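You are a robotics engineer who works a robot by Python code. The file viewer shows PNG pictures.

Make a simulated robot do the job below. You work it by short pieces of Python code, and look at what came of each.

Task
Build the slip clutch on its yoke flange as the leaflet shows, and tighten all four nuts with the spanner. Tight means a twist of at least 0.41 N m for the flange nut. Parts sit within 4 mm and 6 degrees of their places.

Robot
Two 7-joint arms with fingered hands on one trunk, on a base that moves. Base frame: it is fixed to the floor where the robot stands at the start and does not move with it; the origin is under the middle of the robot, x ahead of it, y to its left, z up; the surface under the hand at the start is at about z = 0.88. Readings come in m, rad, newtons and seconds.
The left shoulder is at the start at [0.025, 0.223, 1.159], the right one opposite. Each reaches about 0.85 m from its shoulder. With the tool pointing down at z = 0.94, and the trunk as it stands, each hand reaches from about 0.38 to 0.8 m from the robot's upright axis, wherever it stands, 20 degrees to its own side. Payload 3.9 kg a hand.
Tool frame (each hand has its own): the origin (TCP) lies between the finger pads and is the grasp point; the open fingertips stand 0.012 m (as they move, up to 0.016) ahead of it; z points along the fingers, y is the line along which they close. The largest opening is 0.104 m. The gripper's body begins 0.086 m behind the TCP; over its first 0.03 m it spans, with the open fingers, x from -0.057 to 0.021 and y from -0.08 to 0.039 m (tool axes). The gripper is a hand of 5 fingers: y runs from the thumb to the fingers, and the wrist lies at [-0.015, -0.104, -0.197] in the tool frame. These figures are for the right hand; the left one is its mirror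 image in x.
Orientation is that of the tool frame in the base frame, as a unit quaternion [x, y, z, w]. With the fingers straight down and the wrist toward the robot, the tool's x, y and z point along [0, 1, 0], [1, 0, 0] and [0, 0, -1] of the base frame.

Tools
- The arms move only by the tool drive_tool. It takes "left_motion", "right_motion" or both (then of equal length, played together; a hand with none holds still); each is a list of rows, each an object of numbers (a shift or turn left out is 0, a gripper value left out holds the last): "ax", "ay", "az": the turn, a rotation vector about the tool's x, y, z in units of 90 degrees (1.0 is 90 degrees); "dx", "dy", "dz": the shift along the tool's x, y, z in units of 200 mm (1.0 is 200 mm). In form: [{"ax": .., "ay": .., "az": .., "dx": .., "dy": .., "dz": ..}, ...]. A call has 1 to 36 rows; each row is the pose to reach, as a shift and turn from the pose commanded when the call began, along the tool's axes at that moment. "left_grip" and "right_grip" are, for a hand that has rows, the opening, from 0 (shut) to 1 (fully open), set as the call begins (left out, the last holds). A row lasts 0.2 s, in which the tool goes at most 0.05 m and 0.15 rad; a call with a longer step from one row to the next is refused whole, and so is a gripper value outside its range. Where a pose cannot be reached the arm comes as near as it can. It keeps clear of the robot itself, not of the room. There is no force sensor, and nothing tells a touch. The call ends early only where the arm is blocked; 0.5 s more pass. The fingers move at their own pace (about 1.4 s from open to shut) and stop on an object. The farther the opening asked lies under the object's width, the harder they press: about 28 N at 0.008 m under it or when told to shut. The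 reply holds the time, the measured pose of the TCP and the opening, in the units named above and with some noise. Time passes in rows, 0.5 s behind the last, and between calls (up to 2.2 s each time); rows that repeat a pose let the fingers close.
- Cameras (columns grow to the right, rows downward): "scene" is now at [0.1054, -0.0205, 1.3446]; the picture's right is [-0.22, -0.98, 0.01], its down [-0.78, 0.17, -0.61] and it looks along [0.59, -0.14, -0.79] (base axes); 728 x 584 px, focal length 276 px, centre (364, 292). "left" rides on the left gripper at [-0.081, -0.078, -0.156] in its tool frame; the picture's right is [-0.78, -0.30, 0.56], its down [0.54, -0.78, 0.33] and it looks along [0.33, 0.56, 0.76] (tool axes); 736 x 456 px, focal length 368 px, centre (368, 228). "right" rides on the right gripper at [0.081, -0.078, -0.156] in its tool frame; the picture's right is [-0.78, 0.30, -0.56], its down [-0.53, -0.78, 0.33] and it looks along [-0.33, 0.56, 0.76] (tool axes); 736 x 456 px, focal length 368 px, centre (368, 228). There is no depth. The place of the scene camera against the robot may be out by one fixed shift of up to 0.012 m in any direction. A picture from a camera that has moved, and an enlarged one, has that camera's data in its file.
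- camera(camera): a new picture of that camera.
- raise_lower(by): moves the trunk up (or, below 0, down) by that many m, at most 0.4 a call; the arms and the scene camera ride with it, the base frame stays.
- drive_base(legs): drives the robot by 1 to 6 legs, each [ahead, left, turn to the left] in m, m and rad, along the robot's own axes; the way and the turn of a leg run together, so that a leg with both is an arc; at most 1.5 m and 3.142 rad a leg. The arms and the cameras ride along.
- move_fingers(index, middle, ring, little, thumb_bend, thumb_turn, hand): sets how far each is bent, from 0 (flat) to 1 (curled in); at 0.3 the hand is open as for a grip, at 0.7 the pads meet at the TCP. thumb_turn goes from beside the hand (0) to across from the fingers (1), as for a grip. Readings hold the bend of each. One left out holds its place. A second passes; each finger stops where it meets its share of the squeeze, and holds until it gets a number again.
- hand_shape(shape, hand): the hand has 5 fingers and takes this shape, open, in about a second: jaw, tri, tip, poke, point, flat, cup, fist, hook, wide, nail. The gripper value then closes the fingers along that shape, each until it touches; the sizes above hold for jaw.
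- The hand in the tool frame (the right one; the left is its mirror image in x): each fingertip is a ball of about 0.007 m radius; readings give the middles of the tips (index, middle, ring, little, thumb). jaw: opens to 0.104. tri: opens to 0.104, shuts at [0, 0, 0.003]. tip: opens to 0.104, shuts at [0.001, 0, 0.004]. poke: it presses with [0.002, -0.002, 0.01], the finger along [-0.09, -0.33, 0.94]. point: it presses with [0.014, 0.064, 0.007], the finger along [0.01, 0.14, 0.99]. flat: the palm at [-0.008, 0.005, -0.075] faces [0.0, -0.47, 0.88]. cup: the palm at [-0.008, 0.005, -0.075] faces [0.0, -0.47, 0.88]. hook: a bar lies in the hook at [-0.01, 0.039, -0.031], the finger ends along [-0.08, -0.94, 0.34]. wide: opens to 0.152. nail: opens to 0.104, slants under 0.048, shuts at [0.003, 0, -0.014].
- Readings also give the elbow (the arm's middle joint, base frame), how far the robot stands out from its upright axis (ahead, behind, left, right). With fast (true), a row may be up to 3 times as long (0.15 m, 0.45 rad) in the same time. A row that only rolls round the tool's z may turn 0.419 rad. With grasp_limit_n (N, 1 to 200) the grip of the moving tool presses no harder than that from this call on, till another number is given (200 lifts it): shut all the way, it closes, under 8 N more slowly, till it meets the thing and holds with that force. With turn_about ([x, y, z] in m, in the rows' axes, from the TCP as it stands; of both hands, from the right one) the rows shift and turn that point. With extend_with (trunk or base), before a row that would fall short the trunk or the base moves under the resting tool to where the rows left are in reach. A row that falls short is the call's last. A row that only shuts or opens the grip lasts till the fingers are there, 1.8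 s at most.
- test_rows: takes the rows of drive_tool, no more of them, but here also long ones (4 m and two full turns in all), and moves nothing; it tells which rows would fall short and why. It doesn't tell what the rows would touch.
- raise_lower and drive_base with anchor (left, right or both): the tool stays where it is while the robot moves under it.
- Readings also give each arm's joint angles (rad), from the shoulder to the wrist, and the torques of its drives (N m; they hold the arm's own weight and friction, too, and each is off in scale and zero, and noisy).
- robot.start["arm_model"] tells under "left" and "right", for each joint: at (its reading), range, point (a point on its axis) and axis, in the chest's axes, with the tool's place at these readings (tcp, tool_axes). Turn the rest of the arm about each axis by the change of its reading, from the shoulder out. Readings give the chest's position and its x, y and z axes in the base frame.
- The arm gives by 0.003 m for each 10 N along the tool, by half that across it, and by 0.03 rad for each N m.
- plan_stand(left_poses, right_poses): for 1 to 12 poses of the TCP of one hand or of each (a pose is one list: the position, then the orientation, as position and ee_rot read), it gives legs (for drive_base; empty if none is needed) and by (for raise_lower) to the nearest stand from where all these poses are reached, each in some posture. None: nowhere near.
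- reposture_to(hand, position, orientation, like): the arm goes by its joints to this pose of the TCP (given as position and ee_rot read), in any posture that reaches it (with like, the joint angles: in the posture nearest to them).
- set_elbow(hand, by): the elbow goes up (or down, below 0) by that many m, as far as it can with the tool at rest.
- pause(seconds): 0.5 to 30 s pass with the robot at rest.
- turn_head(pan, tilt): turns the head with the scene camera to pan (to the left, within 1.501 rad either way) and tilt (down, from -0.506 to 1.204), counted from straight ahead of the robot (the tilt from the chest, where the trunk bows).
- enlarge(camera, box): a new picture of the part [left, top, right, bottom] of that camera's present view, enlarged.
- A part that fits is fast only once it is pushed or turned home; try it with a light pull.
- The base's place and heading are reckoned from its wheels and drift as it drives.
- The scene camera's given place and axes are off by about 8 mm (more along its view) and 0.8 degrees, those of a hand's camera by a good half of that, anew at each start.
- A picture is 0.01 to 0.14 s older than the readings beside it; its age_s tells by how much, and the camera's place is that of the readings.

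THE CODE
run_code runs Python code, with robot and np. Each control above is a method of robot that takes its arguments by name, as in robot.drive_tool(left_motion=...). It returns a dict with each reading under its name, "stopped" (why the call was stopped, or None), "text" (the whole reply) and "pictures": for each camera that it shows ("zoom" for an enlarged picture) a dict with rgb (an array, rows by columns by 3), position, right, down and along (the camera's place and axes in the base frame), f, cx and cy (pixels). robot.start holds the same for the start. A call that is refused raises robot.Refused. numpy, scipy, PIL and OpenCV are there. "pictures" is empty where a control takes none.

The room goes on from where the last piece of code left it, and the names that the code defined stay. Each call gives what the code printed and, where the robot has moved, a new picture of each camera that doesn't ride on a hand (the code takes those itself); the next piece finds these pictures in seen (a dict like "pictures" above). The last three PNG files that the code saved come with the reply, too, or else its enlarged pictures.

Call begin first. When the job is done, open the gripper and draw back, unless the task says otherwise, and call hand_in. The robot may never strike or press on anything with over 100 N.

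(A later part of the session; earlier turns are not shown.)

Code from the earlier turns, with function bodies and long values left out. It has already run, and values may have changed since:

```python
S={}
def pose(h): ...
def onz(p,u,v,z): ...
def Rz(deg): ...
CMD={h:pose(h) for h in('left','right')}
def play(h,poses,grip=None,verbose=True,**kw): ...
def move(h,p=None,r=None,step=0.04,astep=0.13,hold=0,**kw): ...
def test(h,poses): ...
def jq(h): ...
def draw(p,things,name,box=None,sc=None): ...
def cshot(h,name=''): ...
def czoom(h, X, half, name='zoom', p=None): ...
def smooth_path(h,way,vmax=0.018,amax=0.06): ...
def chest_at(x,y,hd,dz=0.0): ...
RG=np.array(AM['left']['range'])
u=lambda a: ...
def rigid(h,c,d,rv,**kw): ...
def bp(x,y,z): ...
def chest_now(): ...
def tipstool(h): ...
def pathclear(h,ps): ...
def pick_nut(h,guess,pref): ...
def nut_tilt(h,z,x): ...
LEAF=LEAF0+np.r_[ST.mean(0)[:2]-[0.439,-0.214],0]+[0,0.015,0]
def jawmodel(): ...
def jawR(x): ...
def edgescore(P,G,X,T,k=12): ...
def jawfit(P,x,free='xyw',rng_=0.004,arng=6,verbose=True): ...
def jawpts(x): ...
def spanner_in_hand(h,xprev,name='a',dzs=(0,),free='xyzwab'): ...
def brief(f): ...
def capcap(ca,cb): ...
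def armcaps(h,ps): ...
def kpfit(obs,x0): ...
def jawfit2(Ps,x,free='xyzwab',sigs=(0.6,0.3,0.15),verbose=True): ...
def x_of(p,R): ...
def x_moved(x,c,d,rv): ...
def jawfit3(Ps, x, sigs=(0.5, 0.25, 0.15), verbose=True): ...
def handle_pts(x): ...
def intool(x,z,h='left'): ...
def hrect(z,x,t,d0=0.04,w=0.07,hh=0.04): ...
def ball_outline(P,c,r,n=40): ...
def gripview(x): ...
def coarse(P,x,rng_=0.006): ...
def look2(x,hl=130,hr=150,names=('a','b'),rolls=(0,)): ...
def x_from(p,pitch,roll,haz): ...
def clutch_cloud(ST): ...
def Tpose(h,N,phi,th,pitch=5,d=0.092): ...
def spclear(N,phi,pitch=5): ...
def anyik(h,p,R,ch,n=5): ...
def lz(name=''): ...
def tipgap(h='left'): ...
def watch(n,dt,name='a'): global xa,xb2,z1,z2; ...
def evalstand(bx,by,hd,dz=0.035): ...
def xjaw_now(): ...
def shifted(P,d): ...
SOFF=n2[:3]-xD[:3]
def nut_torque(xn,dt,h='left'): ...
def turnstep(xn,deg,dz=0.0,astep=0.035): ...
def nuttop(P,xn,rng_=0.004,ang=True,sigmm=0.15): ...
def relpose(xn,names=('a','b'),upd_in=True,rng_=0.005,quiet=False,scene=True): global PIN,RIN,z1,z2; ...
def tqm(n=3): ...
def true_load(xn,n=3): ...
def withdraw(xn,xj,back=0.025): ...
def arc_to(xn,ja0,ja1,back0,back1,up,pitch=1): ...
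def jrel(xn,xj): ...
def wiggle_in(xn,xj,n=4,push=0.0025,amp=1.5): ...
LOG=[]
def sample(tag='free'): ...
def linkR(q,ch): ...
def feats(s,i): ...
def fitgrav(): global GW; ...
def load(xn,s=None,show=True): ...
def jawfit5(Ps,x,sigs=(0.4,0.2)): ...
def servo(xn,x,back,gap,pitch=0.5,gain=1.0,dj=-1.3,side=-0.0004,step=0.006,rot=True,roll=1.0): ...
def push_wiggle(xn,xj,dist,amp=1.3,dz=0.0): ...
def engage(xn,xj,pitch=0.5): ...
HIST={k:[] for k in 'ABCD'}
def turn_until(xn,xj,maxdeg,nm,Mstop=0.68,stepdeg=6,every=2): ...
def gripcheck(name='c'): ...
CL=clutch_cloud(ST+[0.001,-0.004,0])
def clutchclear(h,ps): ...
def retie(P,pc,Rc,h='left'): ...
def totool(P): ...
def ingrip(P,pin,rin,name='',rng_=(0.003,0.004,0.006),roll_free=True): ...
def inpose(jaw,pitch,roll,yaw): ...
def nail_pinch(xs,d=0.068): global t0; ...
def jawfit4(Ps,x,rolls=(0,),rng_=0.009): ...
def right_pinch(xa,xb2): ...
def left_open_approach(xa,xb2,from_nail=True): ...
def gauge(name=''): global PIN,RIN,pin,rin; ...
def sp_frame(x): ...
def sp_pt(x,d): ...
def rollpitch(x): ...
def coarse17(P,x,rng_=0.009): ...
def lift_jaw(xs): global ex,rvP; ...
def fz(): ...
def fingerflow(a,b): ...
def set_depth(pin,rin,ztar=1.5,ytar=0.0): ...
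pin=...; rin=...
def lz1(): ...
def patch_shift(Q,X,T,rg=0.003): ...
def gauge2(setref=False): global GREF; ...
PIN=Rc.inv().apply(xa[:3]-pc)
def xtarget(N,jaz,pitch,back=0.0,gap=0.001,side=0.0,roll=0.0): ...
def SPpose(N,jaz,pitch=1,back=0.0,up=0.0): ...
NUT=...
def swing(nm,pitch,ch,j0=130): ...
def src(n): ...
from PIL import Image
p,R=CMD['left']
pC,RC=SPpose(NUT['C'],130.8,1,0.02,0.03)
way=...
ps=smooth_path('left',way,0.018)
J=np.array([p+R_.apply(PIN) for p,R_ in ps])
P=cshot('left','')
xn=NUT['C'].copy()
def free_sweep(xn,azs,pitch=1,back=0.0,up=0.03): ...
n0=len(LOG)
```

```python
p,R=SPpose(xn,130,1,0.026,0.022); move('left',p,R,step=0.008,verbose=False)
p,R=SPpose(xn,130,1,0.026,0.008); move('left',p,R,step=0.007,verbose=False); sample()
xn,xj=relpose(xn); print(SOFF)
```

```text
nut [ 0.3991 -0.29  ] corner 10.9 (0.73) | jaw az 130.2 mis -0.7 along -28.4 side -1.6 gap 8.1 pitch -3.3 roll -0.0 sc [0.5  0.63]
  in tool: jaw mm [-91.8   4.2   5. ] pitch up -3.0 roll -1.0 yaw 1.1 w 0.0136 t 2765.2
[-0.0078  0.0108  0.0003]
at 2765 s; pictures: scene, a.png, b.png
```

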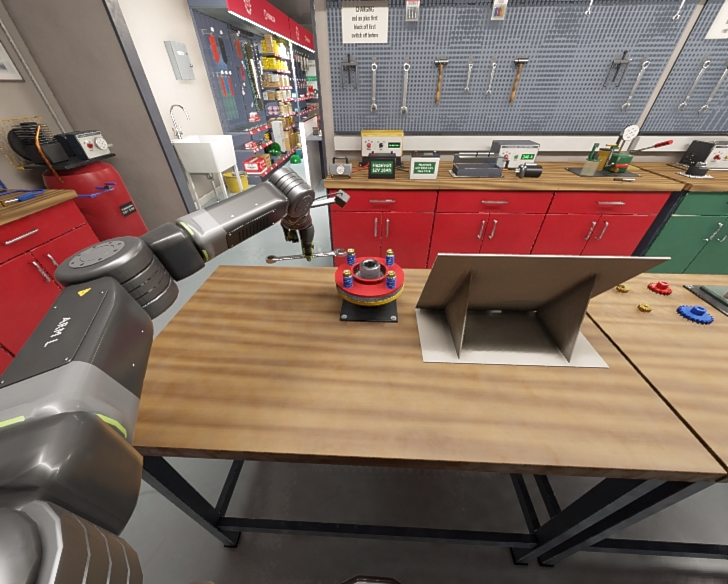

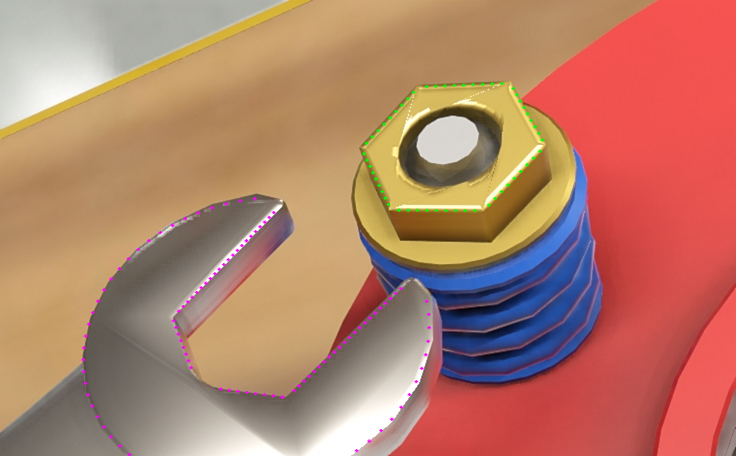

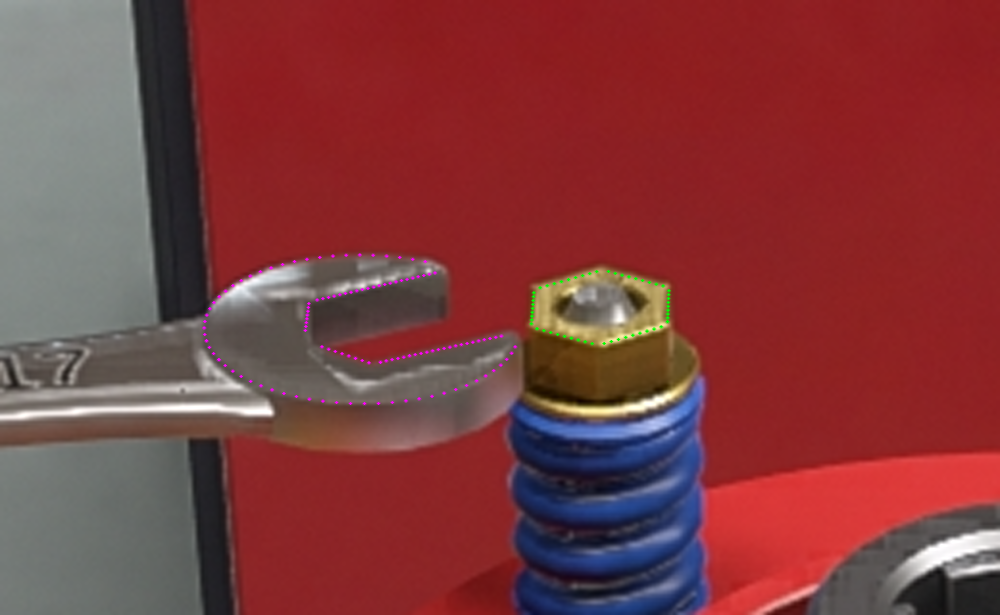

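```python
xn,xj,ok=engage(xn,xj); print(ok); gauge2(); print(tipgap())
xn,xj=relpose(xn)
```

```text
nut [ 0.4014 -0.2911] corner 11.4 (0.69) | jaw az 129.2 mis -2.2 along -18.4 side -1.3 gap 2.0 pitch 0.3 roll -0.1 sc [0.52 0.67]
  in tool: jaw mm [-91.8   3.4   3.6] pitch up -2.1 roll -1.8 yaw 0.6 w 0.0136 t 2766.3
nut [ 0.4003 -0.2902] corner 11.1 (0.73) | jaw az 129.8 mis -1.3 along -19.3 side -0.7 gap 1.3 pitch -0.8 roll 0.6 sc [0.54 0.65]
  in tool: jaw mm [-91.8   4.3   5.1] pitch up -3.2 roll -1.0 yaw 1.2 w 0.0136 t 2766.6
nut [ 0.4001 -0.29  ] corner 9.9 (0.67) | jaw az 128.6 mis -1.3 along -12.7 side -0.8 gap 2.2 pitch 0.9 roll -0.3 sc [0.63 0.65]
  in tool: jaw mm [-91.8   2.6   2.3] pitch up -1.5 roll -2.0 yaw 0.0 w 0.0136 t 2767.5
   LOAD 0.04 +-0.06 N m  (radial 0.2 N, fz 0.0, grip moment 0.01)
nut [ 0.4015 -0.2915] corner 10.3 (0.74) | jaw az 128.6 mis -1.7 along -5.7 side -0.4 gap 1.5 pitch 0.5 roll 0.6 sc [0.62 0.64]
  in tool: jaw mm [-91.8   1.8   3. ] pitch up -1.7 roll -1.5 yaw -0.3 w 0.0136 t 2770.2
   LOAD 0.11 +-0.06 N m  (radial 0.5 N, fz 0.2, grip moment 0.02)
nut [ 0.4012 -0.2909] corner 9.8 (0.74) | jaw az 129.8 mis -0.0 along 0.5 side -0.4 gap 0.9 pitch 0.4 roll 2.2 sc [0.61 0.64]
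  in tool: jaw mm [-91.7   3.7   3.5] pitch up -1.9 roll 0.3 yaw 1.1 w 0.0136 t 2773.1
   LOAD 0.07 +-0.06 N m  (radial 0.2 N, fz -0.1, grip moment 0.04)
True
  GAUGE letters along 0.49 across -0.40 | 17 along 0.49 across -0.90 | sunk by across 0.8, by scale -0.0 mm  sc 0.53 0.81 t 2773.1
0.027149999999999966
nut [ 0.401  -0.2908] corner 11.0 (0.74) | jaw az 129.8 mis -1.2 along 0.5 side -0.4 gap 0.9 pitch 0.1 roll 2.0 sc [0.64 0.64]
  in tool: jaw mm [-91.8   3.8   3.5] pitch up -2.2 roll 0.1 yaw 1.2 w 0.0136 t 2773.1
at 2773 s; pictures: scene, a.png, b.png
```

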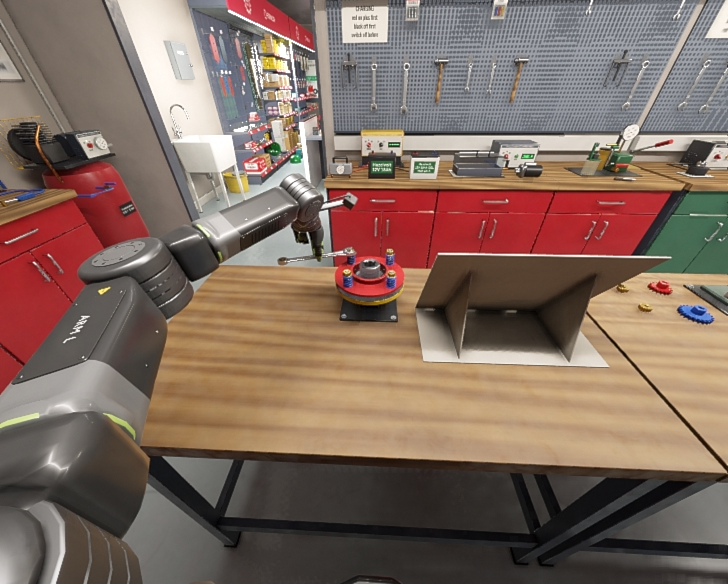

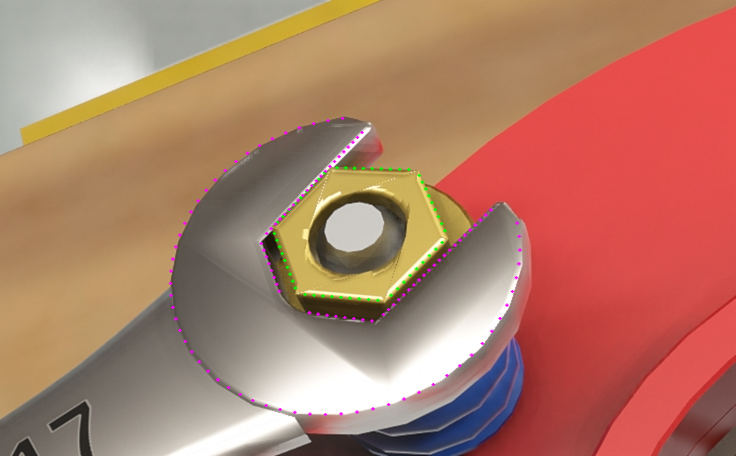

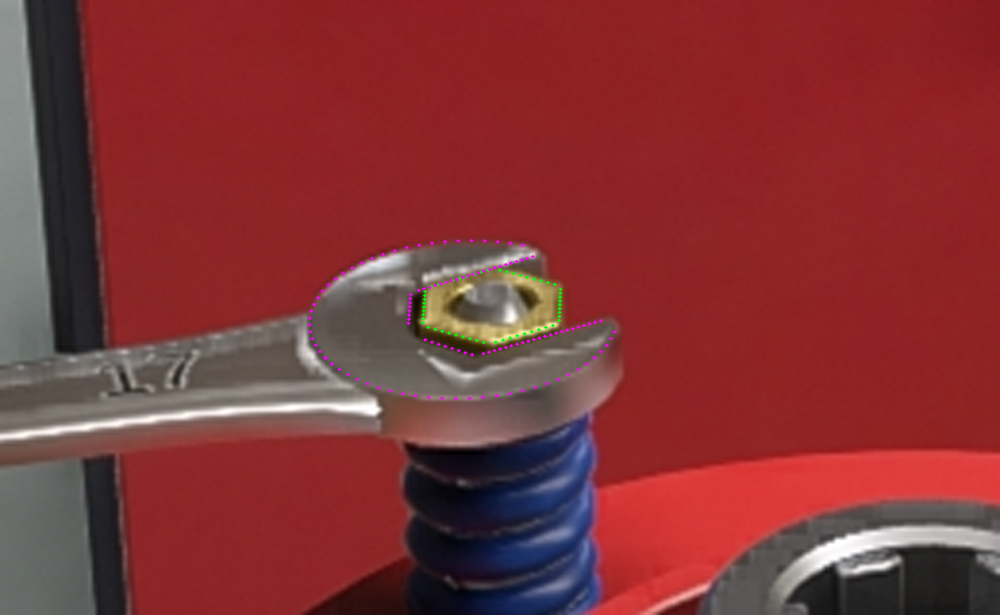

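```python
def turnstep(xn,deg,dz=0.0,astep=0.02):
    rigid('left',xn[:3],np.array([0,0,dz]),np.array([0,0,np.radians(deg)]),step=0.004,astep=astep,verbose=False)
print(test('left',[SPpose(xn,a) for a in (122,114,106,98,90,84)]))
HIST.setdefault('C',[])
xn,xj,Ms=turn_until(xn,xj,18,'C',stepdeg=4.5); gauge2()
```

```text
left hand would fall short: row 5, 6 (row 5: the arm is stretched; short by 0.008 m and 0.087 rad; no clear posture reaches the last pose from here; it does with the base 0.1 m ahead and 0.0 to the left; it does with the tool turned by [-0.192, 0.489, 0.0] rad about the base axes; with extend_with the robot looks for a place from which the rows are in reach)
left fingertips at the last pose, as now bent (base frame): [[0.362, -0.365, 1.025], [0.355, -0.38, 1.024], [0.362, -0.403, 1.093], [0.361, -0.415, 1.096], [0.383, -0.383, 1.026]]
--- 4 deg load 0.17 radial -0.6 w 0.0136 gap 27.6
--- 9 deg load 0.17 radial -0.8 w 0.0136 gap 27.6
nut [ 0.4001 -0.2904] corner 3.8 (0.77) | jaw az 120.0 mis -3.8 along 0.2 side -0.7 gap 1.3 pitch 0.2 roll 1.5 sc [0.66 0.63]
  in tool: jaw mm [-92.    2.6   3.5] pitch up -2.3 roll -0.2 yaw 0.0 w 0.0136 t 2775.8
--- 14 deg load 0.12 radial -1.3 w 0.0136 gap 27.6
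--- 18 deg load 0.20 radial 0.1 w 0.0136 gap 27.6
nut [ 0.4005 -0.2889] corner 54.8 (0.75) | jaw az 111.2 mis -3.6 along 0.3 side -0.5 gap 1.2 pitch 0.6 roll 0.4 sc [0.66 0.63]
  in tool: jaw mm [-92.    2.6   3.4] pitch up -2.2 roll -1.4 yaw 0.1 w 0.0136 t 2778.0
  GAUGE letters along 0.75 across -0.71 | 17 along 0.81 across -1.63 | sunk by across 1.5, by scale -0.2 mm  sc 0.52 0.81 t 2778.0
at 2778 s; pictures: scene, a.png, b.png
```

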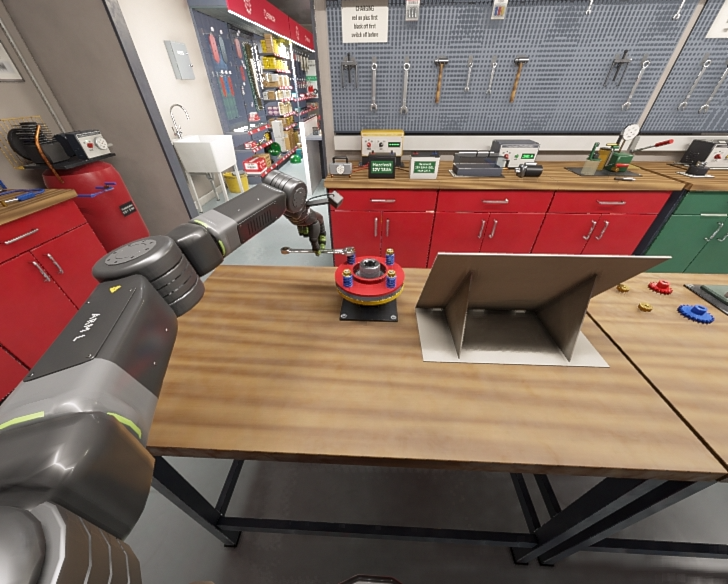

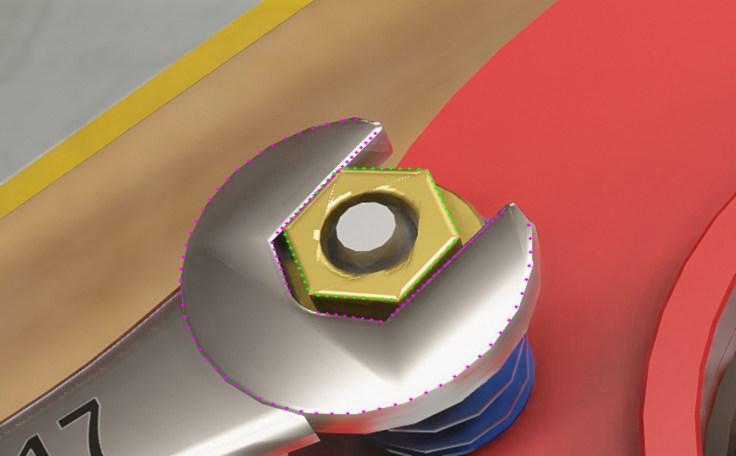

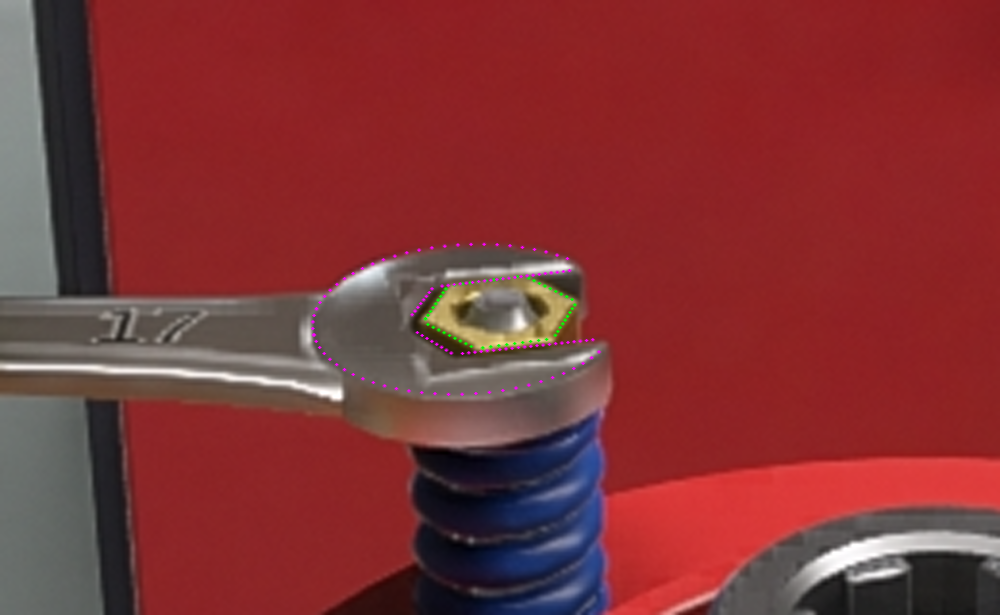

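```python
xn,xj,Ms=turn_until(xn,xj,10,'C',stepdeg=5); gauge2(); print(S['left_bend'] if 'left_bend' in S else [k for k in S if 'left' in k])
```

```text
--- 5 deg load 0.20 radial 0.2 w 0.0136 gap 27.5
--- 10 deg load 0.27 radial -0.0 w 0.0136 gap 27.6
nut [ 0.4003 -0.2891] corner 44.6 (0.78) | jaw az 101.3 mis -3.2 along 0.2 side -0.7 gap 1.3 pitch 0.0 roll 1.8 sc [0.64 0.63]
  in tool: jaw mm [-92.    3.3   3.5] pitch up -2.4 roll 0.2 yaw 0.5 w 0.0136 t 2780.8
  GAUGE letters along 0.79 across -0.85 | 17 along 0.75 across -1.27 | sunk by across 1.7, by scale 0.2 mm  sc 0.54 0.82 t 2780.8
[0.66, 0.67, 1.0, 1.0, 0.63, 1.0]
at 2781 s; pictures: scene, a.png, b.png
```

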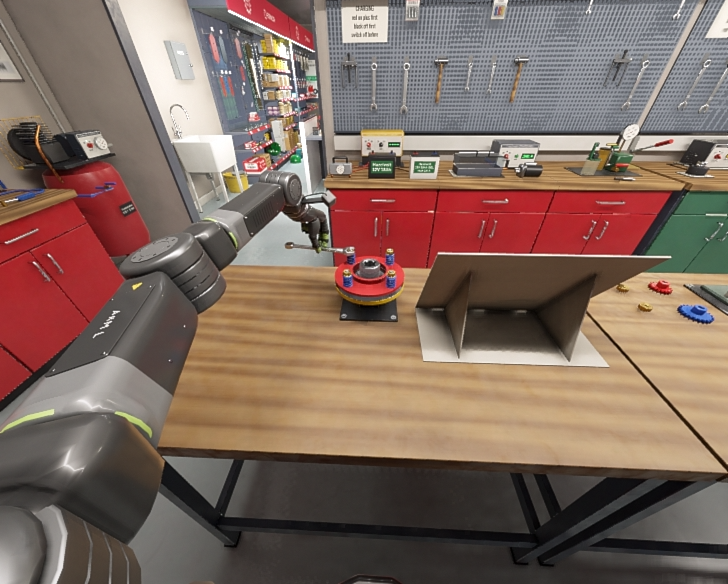

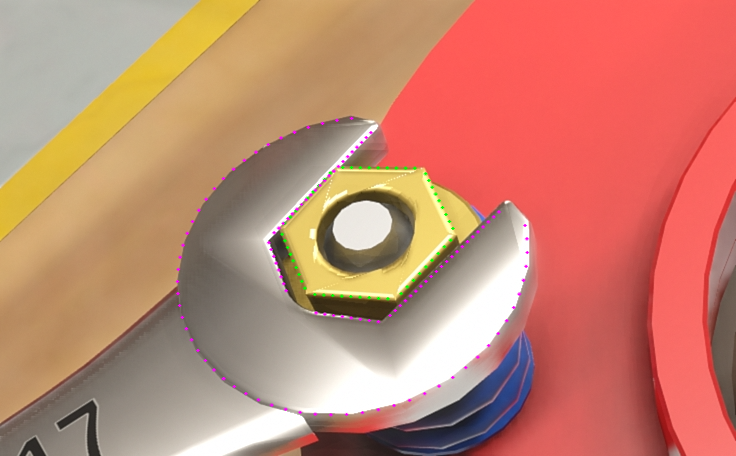

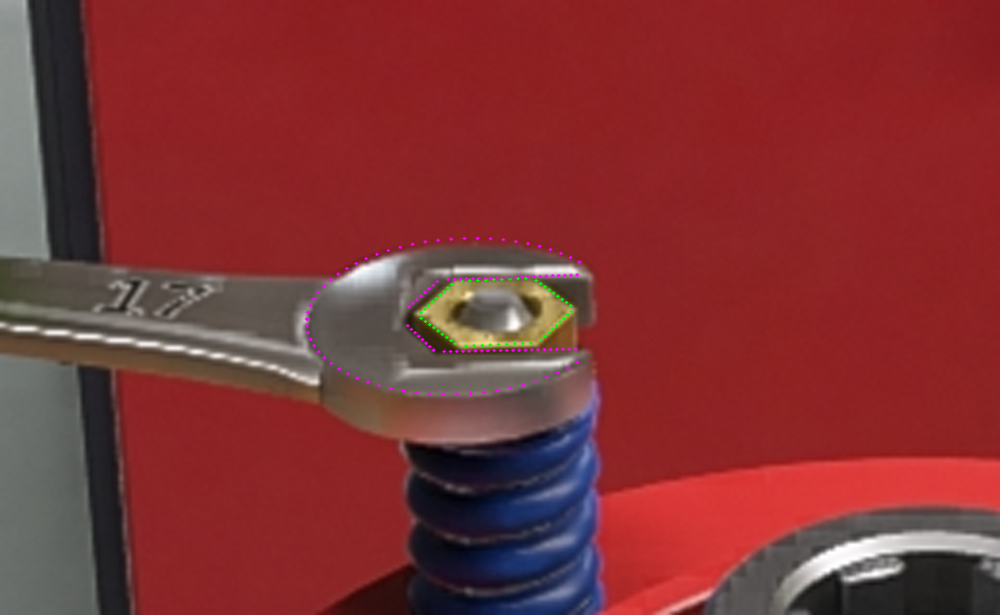

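```python
def unload(xn,xj,target=-1.2):
    for k in range(5):
        M,rad=load(xn,show=False); mis=(np.degrees(xj[3]-xn[3])+30)%60-30
        print(f'  unload: M {M:.2f} mis {mis:.1f} gap {tipgap()*1000:.1f}')
        if mis>target-0.9 and M<0.15: break
        turnstep(xn,+1.2,astep=0.008); xn,xj=relpose(xn,names=('',''),quiet=True)
    return xn,xj
xn,xj=unload(xn,xj); gauge2()
p,R=CMD['left']; ja=np.degrees(xj[3]); print(test('left',[(p-b*u(ja),R) for b in (0.01,0.02,0.025)]))
```

```text
unload: M 0.26 mis -3.2 gap 27.6
  unload: M -0.02 mis -2.3 gap 27.6
  unload: M 0.03 mis -2.5 gap 27.6
  unload: M -0.01 mis -0.4 gap 27.6
  GAUGE letters along 0.81 across -0.99 | 17 along 0.68 across -1.65 | sunk by across 2.0, by scale 0.5 mm  sc 0.52 0.83 t 2783.4
every row is in reach
left fingertips at the last pose, as now bent (base frame): [[0.395, -0.395, 1.024], [0.395, -0.412, 1.023], [0.412, -0.433, 1.091], [0.416, -0.444, 1.093], [0.423, -0.404, 1.023]]
at 2783 s; pictures: scene, 3938_zoom.png, 3940_zoom.png, 3941_zoom.png
```

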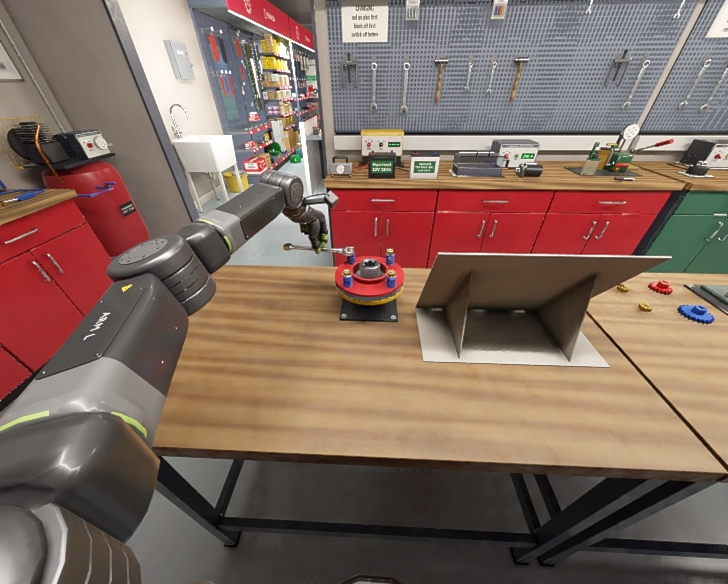

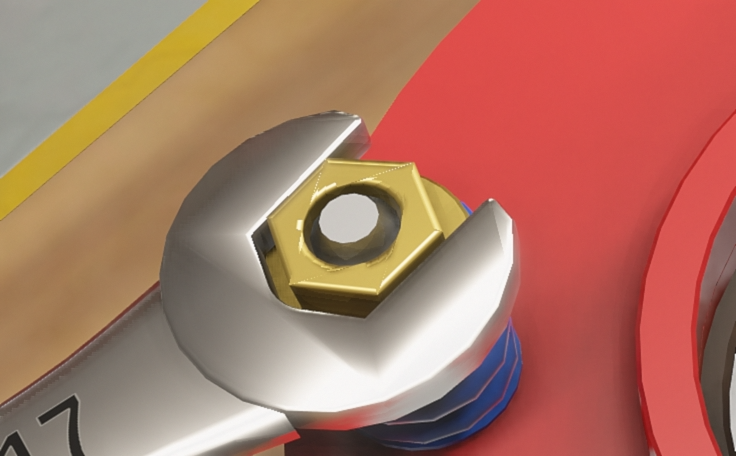

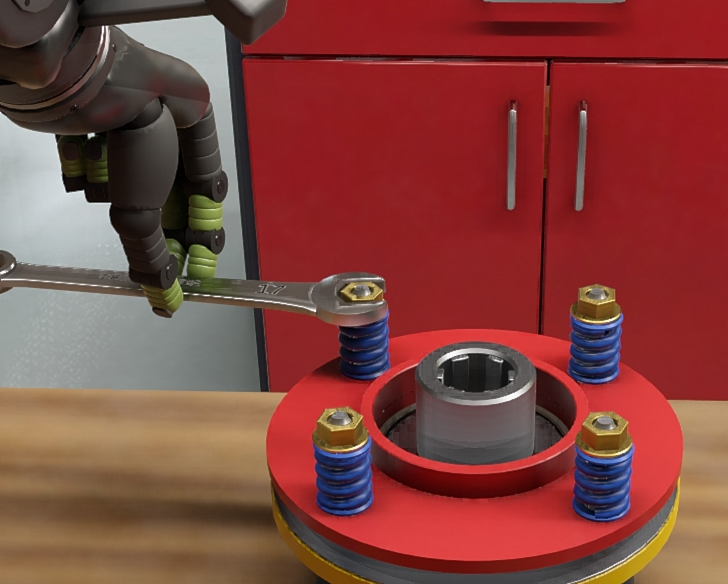

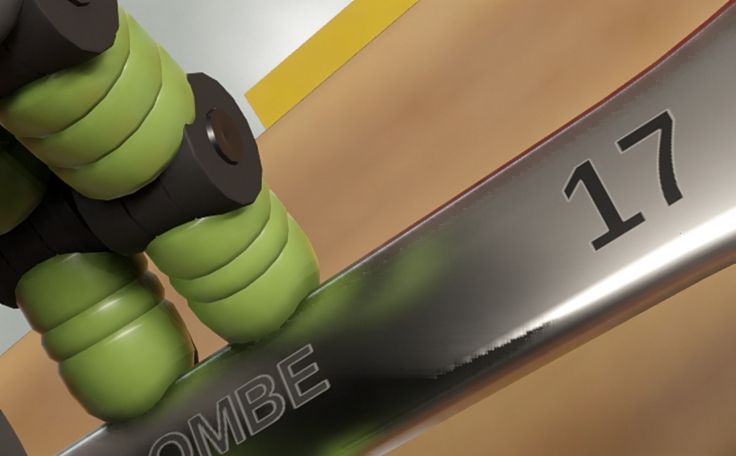

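```python
print((tipstool('left')*1000).round(1)); print(S['left_bend'], S['left_width'])
p,R=pose('left'); z=czoom('scene',p+SOFF,40,'g')
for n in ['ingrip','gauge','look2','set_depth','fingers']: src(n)
```

```text
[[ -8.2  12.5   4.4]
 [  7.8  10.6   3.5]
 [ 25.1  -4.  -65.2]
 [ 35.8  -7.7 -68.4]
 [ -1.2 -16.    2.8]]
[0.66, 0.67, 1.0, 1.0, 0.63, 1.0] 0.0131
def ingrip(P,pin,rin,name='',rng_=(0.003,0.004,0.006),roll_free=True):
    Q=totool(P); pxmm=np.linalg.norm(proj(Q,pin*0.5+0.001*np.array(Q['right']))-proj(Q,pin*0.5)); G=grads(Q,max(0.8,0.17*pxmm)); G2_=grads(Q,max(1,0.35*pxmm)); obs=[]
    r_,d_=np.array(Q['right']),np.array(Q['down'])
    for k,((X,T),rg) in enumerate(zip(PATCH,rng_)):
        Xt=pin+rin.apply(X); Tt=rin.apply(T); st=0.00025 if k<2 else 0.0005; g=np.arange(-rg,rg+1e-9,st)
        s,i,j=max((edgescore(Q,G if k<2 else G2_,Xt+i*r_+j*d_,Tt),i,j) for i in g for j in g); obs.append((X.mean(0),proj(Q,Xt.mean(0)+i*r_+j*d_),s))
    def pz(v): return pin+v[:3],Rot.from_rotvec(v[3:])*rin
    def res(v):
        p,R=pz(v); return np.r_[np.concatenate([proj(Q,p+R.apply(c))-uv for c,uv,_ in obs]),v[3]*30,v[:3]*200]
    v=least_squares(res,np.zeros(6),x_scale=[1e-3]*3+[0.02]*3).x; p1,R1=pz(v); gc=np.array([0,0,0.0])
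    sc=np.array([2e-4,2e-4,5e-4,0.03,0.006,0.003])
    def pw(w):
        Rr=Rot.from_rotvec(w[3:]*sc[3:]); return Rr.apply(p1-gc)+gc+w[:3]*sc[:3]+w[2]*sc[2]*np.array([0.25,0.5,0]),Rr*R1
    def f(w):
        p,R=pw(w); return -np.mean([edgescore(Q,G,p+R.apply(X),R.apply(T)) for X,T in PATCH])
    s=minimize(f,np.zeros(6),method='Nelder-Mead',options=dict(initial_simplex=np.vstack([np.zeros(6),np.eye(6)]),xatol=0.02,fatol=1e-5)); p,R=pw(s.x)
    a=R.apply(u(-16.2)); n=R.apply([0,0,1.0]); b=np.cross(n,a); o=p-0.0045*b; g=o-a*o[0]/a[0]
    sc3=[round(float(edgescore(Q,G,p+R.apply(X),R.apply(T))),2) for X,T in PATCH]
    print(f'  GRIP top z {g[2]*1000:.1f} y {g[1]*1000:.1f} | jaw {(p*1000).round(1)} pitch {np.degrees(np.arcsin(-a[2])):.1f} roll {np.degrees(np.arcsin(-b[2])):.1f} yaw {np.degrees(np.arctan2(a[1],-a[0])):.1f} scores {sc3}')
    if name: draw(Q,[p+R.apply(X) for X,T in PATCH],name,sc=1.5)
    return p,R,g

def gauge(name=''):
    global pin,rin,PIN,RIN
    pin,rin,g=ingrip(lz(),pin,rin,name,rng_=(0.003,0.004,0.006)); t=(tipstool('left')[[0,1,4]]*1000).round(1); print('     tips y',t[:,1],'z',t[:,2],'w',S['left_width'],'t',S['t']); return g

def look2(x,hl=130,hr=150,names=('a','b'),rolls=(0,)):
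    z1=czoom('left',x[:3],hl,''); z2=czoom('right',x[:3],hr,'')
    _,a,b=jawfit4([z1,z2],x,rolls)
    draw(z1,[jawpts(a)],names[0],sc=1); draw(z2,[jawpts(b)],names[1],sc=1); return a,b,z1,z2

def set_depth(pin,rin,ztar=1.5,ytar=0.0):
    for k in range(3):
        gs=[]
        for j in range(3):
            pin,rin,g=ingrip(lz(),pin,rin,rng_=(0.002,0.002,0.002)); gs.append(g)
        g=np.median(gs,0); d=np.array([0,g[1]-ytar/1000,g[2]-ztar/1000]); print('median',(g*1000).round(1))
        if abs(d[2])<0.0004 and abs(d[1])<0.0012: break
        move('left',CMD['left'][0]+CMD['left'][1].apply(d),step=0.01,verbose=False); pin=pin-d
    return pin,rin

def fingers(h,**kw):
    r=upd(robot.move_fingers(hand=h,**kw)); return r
at 2783 s; pictures: g.png
```

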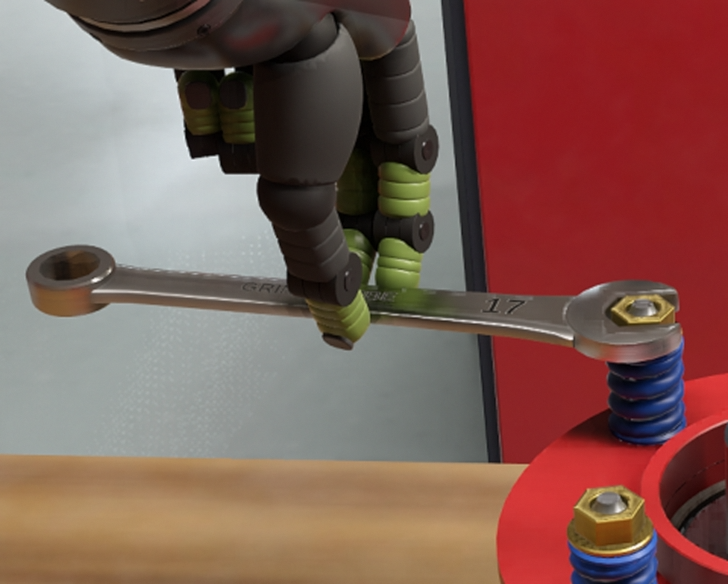

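```python
pin0,rin0=pin.copy(),rin
for k in range(2): gauge()
print(GREF['p'])
withdraw(xn,xj,0.022); sample(); gauge2(); gauge(); xn,xj=relpose(xn)
```

```text
GRIP top z 4.1 y -1.7 | jaw [-92.2   2.5   2.8] pitch 0.9 roll -0.2 yaw -0.2 scores [0.44, 0.78, 0.64]
     tips y [ 12.5  10.6 -16. ] z [4.4 3.5 2.8] w 0.0131 t 2783.4
  GRIP top z 5.0 y -0.9 | jaw [-91.8   4.    6. ] pitch -0.7 roll 2.2 yaw 0.2 scores [0.43, 0.79, 0.61]
     tips y [ 12.5  10.6 -16. ] z [4.4 3.5 2.8] w 0.0131 t 2783.4
[-0.0913  0.0054  0.0045]
  GAUGE letters along 1.08 across 1.26 | 17 along -4.80 across 5.11 | sunk by across -2.6, by scale 23.5 mm  sc 0.17 0.05 t 2784.5
  GRIP top z -9.4 y -9.3 | jaw [-96.3  -9.3 -27. ] pitch 10.5 roll -3.9 yaw -2.7 scores [0.19, 0.04, 0.15]
     tips y [ 5.2  2.9 -2.3] z [ 1.8  0.2 -0.8] w 0.0 t 2784.5
nut [ 0.4013 -0.2906] corner 44.3 (0.71) | jaw az 111.6 mis 7.3 along 0.8 side 2.3 gap -15.7 pitch -8.9 roll -24.2 sc [0.3  0.53]
  in tool: jaw mm [-112.3   11.8   23. ] pitch up -11.2 roll -25.9 yaw 5.1 w 0.0 t 2784.5
at 2785 s; pictures: scene, a.png, b.png
```

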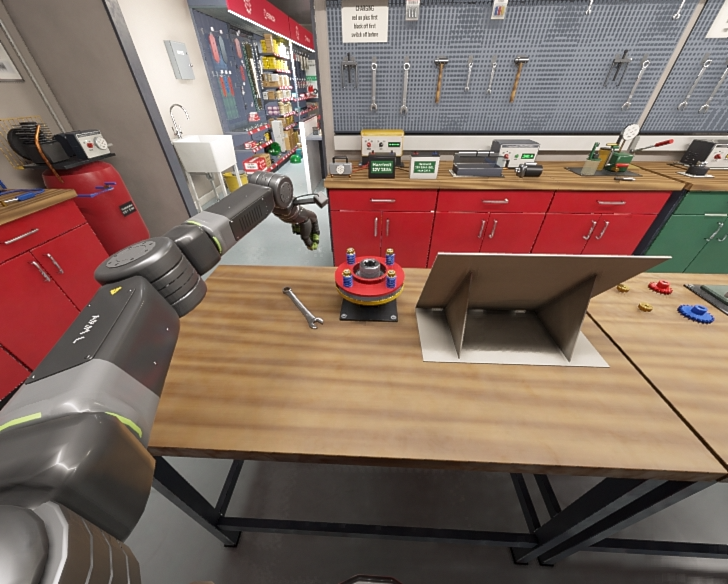

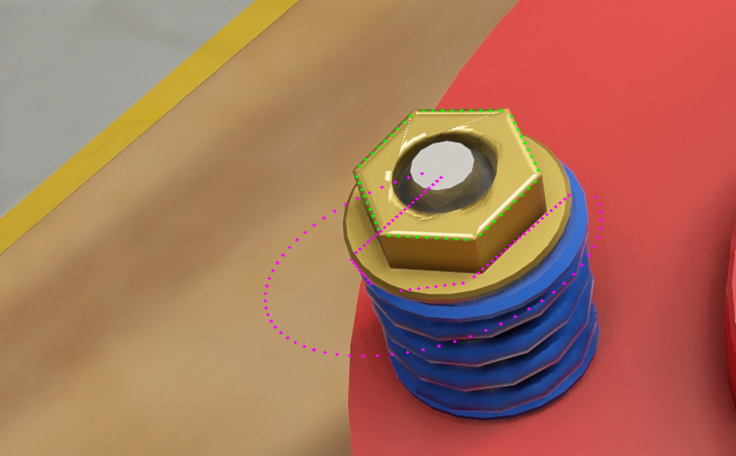

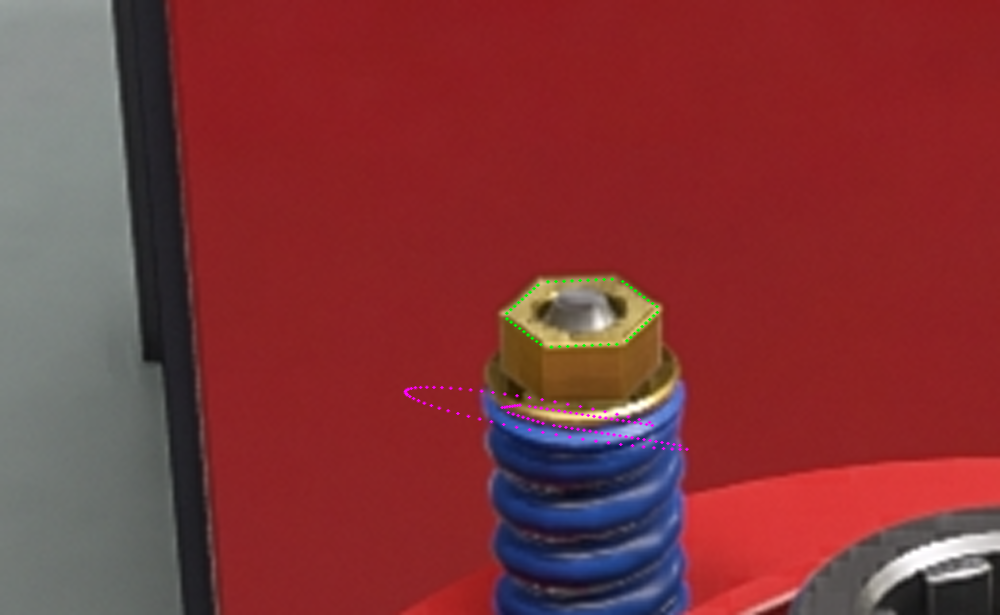

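```python
NUT['C']=xn.copy(); NUT['C'][:2]=[0.4006,-0.2895]; print(np.degrees(NUT['C'][3]))
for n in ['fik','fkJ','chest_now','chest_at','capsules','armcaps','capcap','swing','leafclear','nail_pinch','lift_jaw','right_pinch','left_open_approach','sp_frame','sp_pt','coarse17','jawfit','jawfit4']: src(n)
am=robot.start['arm_model']
for h in ['left','right']:
    print(h,[ (np.round(j['range'],2).tolist(),np.round(j['axis'],2).tolist()) for j in am[h]['joints']] if 'joints' in am[h] else am[h])
print(jq('left'),jq('right'))
```

```text
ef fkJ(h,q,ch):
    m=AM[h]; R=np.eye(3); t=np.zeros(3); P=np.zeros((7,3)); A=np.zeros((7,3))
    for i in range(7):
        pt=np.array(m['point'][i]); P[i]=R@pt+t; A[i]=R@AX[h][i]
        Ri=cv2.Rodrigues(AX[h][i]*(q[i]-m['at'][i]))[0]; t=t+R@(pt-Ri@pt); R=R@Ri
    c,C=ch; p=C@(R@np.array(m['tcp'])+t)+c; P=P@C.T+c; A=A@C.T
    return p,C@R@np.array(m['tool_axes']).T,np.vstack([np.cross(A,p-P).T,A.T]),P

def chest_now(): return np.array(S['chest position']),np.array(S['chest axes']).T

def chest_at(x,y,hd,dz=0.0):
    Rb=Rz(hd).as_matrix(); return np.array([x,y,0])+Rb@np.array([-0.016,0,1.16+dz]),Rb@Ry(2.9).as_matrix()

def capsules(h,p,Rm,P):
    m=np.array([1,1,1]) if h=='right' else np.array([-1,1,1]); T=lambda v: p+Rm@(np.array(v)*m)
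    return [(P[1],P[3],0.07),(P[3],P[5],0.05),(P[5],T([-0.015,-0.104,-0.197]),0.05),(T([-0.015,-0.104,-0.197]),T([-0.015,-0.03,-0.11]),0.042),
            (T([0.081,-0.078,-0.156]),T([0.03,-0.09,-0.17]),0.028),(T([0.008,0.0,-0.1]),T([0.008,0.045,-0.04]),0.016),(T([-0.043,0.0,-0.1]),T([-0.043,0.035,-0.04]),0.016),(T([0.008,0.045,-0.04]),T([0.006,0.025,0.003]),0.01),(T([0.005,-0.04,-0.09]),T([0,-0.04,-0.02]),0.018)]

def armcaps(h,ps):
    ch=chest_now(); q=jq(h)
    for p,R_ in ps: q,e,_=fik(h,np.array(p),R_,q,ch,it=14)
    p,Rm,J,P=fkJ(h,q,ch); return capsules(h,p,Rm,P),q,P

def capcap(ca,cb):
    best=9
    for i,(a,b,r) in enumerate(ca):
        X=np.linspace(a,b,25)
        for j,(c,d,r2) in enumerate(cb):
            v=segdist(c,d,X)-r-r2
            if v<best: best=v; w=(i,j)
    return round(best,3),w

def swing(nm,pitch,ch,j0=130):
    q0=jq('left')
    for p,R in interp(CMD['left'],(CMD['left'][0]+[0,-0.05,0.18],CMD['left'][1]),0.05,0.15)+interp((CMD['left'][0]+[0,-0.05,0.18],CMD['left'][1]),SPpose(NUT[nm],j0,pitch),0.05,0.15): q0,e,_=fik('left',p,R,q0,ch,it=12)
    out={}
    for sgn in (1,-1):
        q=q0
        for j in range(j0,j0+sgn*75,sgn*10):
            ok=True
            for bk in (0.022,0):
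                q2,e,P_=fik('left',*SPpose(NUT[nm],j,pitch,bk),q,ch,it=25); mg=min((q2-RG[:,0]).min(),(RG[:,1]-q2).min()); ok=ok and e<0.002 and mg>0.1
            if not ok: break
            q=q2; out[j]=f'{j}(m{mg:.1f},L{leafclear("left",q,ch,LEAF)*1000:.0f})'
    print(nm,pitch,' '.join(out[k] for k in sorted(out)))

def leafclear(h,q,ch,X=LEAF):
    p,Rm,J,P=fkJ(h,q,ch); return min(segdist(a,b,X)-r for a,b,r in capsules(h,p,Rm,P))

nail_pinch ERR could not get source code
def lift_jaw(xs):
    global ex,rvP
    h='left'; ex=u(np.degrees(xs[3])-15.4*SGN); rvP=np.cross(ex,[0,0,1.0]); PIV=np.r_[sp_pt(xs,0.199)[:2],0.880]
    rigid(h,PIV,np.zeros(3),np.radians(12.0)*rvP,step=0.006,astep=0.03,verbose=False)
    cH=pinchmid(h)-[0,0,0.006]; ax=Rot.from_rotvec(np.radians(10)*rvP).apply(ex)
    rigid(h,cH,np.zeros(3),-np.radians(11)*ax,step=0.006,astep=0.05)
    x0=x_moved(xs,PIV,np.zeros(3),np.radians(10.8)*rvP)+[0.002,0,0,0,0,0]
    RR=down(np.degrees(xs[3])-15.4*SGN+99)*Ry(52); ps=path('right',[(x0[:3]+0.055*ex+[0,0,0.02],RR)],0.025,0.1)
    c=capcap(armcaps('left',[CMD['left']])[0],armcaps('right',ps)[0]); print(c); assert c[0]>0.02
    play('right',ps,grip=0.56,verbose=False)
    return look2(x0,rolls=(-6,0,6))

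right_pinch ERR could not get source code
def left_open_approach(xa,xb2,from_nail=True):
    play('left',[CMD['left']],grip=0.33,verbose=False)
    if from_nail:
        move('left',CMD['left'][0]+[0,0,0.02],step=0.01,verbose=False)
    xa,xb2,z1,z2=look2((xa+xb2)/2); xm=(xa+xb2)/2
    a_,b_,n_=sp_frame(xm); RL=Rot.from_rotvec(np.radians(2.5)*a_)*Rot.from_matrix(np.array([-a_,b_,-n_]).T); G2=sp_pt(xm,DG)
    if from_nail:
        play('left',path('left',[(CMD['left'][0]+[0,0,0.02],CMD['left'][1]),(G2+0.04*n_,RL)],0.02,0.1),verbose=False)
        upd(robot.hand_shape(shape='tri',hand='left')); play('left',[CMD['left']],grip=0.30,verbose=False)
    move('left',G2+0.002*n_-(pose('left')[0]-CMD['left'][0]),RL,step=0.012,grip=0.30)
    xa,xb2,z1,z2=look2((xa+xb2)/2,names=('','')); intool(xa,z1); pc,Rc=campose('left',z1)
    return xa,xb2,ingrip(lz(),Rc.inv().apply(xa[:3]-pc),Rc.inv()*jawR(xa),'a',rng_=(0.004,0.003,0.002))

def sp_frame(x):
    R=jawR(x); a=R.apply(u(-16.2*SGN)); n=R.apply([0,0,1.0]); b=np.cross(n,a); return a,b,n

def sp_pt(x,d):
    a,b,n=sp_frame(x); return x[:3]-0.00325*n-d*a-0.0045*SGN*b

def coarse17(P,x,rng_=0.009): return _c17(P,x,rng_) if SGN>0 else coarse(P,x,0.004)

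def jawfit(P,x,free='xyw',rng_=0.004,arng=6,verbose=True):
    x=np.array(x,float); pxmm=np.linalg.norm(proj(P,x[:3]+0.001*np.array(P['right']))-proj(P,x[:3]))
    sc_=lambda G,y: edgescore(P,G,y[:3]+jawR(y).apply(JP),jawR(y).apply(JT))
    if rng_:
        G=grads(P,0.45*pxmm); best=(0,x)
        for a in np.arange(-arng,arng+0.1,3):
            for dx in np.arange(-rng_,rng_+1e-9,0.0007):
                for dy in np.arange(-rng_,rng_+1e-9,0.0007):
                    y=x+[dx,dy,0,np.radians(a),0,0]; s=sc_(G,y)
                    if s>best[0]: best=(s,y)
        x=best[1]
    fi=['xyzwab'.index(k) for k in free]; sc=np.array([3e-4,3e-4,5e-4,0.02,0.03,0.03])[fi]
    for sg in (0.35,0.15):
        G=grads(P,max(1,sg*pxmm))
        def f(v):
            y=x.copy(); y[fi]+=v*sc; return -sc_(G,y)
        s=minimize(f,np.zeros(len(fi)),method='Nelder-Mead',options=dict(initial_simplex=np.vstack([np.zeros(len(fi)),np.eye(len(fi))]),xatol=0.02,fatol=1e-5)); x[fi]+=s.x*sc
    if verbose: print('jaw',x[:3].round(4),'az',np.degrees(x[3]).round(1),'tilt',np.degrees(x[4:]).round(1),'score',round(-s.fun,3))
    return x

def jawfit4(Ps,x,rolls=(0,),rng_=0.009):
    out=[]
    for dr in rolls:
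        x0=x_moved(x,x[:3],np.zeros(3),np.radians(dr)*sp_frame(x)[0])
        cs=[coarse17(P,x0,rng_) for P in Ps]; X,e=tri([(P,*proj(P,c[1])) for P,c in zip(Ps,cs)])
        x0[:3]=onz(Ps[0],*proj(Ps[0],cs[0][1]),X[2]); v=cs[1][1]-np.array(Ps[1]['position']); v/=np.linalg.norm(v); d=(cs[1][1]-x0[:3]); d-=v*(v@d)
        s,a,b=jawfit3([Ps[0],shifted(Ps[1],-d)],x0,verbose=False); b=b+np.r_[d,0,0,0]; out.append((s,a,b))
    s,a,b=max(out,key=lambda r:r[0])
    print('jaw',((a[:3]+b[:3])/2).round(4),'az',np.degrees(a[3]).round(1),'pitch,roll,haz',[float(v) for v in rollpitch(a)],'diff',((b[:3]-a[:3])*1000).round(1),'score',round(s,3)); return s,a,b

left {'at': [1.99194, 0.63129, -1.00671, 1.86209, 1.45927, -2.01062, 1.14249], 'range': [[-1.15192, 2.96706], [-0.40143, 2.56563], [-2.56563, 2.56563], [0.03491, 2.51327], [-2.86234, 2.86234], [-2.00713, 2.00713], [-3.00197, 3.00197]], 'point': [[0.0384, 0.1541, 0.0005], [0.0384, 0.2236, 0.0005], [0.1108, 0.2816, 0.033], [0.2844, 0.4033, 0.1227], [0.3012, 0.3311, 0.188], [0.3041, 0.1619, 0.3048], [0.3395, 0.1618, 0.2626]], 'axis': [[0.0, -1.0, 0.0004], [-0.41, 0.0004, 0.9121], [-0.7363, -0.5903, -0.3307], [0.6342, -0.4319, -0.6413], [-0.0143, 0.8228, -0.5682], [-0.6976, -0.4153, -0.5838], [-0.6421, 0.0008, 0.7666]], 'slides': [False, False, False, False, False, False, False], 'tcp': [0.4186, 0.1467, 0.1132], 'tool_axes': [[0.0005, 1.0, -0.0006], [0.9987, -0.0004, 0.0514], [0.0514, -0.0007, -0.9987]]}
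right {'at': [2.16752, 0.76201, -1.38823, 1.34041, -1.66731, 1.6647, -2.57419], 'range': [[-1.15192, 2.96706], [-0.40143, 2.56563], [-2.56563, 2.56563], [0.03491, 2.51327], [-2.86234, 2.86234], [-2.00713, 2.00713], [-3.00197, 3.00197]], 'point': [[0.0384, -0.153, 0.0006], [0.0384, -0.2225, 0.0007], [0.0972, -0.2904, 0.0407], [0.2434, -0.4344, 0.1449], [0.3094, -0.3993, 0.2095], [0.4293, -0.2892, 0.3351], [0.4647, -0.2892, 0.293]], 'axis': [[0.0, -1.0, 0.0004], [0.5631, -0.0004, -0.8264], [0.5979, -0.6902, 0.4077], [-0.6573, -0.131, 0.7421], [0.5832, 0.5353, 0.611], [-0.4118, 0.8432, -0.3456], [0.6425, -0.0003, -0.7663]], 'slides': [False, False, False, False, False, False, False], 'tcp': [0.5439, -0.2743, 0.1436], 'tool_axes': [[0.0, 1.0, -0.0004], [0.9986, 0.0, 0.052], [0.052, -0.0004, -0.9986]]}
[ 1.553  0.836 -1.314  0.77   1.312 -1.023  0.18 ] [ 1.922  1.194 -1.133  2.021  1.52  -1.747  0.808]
at 2785 s; pictures: none, as the robot has not moved
```

```python
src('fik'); print(RG)
P=cshot('scene','')
for uv in [(218,267),(97,447),(400,462),(700,472),(300,268),(288,291),(317,322)]: print(uv,onz(P,*uv,0.88).round(3))
print([k for k in S if 'out' in k or 'ahead' in k or 'base' in k]); print({k:S[k] for k in S if 'out' in k or 'base' in k})
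print(chest_now(), chest_at(*bp()[:2],np.degrees(bp()[2])) if abs(bp()[2])<7 else chest_at(*bp()))
print(LEAF.shape, LEAF.min(0),LEAF.max(0), CL.shape)
```

```text
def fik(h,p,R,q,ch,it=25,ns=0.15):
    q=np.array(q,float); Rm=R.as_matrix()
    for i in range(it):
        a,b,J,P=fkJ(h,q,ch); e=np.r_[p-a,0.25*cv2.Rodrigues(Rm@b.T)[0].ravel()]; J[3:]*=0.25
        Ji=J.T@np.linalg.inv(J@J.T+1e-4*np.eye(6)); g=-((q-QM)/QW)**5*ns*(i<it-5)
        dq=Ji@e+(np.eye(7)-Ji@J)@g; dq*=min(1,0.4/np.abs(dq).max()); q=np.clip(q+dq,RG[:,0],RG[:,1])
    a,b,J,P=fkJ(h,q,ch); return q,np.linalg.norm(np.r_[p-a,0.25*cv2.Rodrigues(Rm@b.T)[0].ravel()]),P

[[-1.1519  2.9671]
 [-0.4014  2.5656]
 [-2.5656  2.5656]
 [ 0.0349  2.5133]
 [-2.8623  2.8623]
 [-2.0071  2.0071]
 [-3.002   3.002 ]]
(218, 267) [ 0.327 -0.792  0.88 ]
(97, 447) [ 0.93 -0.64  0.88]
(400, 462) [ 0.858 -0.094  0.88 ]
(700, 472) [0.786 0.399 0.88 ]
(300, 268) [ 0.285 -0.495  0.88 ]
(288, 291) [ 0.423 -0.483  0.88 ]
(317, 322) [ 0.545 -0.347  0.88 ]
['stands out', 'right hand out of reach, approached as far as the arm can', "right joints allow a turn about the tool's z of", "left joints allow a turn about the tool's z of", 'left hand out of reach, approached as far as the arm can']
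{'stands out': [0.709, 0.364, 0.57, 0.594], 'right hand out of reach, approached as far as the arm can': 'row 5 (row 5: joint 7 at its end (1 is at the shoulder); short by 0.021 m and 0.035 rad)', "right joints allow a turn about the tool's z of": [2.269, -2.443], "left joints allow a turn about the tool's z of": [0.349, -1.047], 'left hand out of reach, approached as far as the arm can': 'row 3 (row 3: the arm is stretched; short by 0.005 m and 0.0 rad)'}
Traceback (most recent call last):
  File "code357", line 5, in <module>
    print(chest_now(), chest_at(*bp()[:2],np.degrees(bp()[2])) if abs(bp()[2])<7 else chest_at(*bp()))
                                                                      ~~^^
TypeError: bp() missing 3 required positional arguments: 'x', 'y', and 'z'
at 2785 s; pictures: none, as the robot has not moved
```

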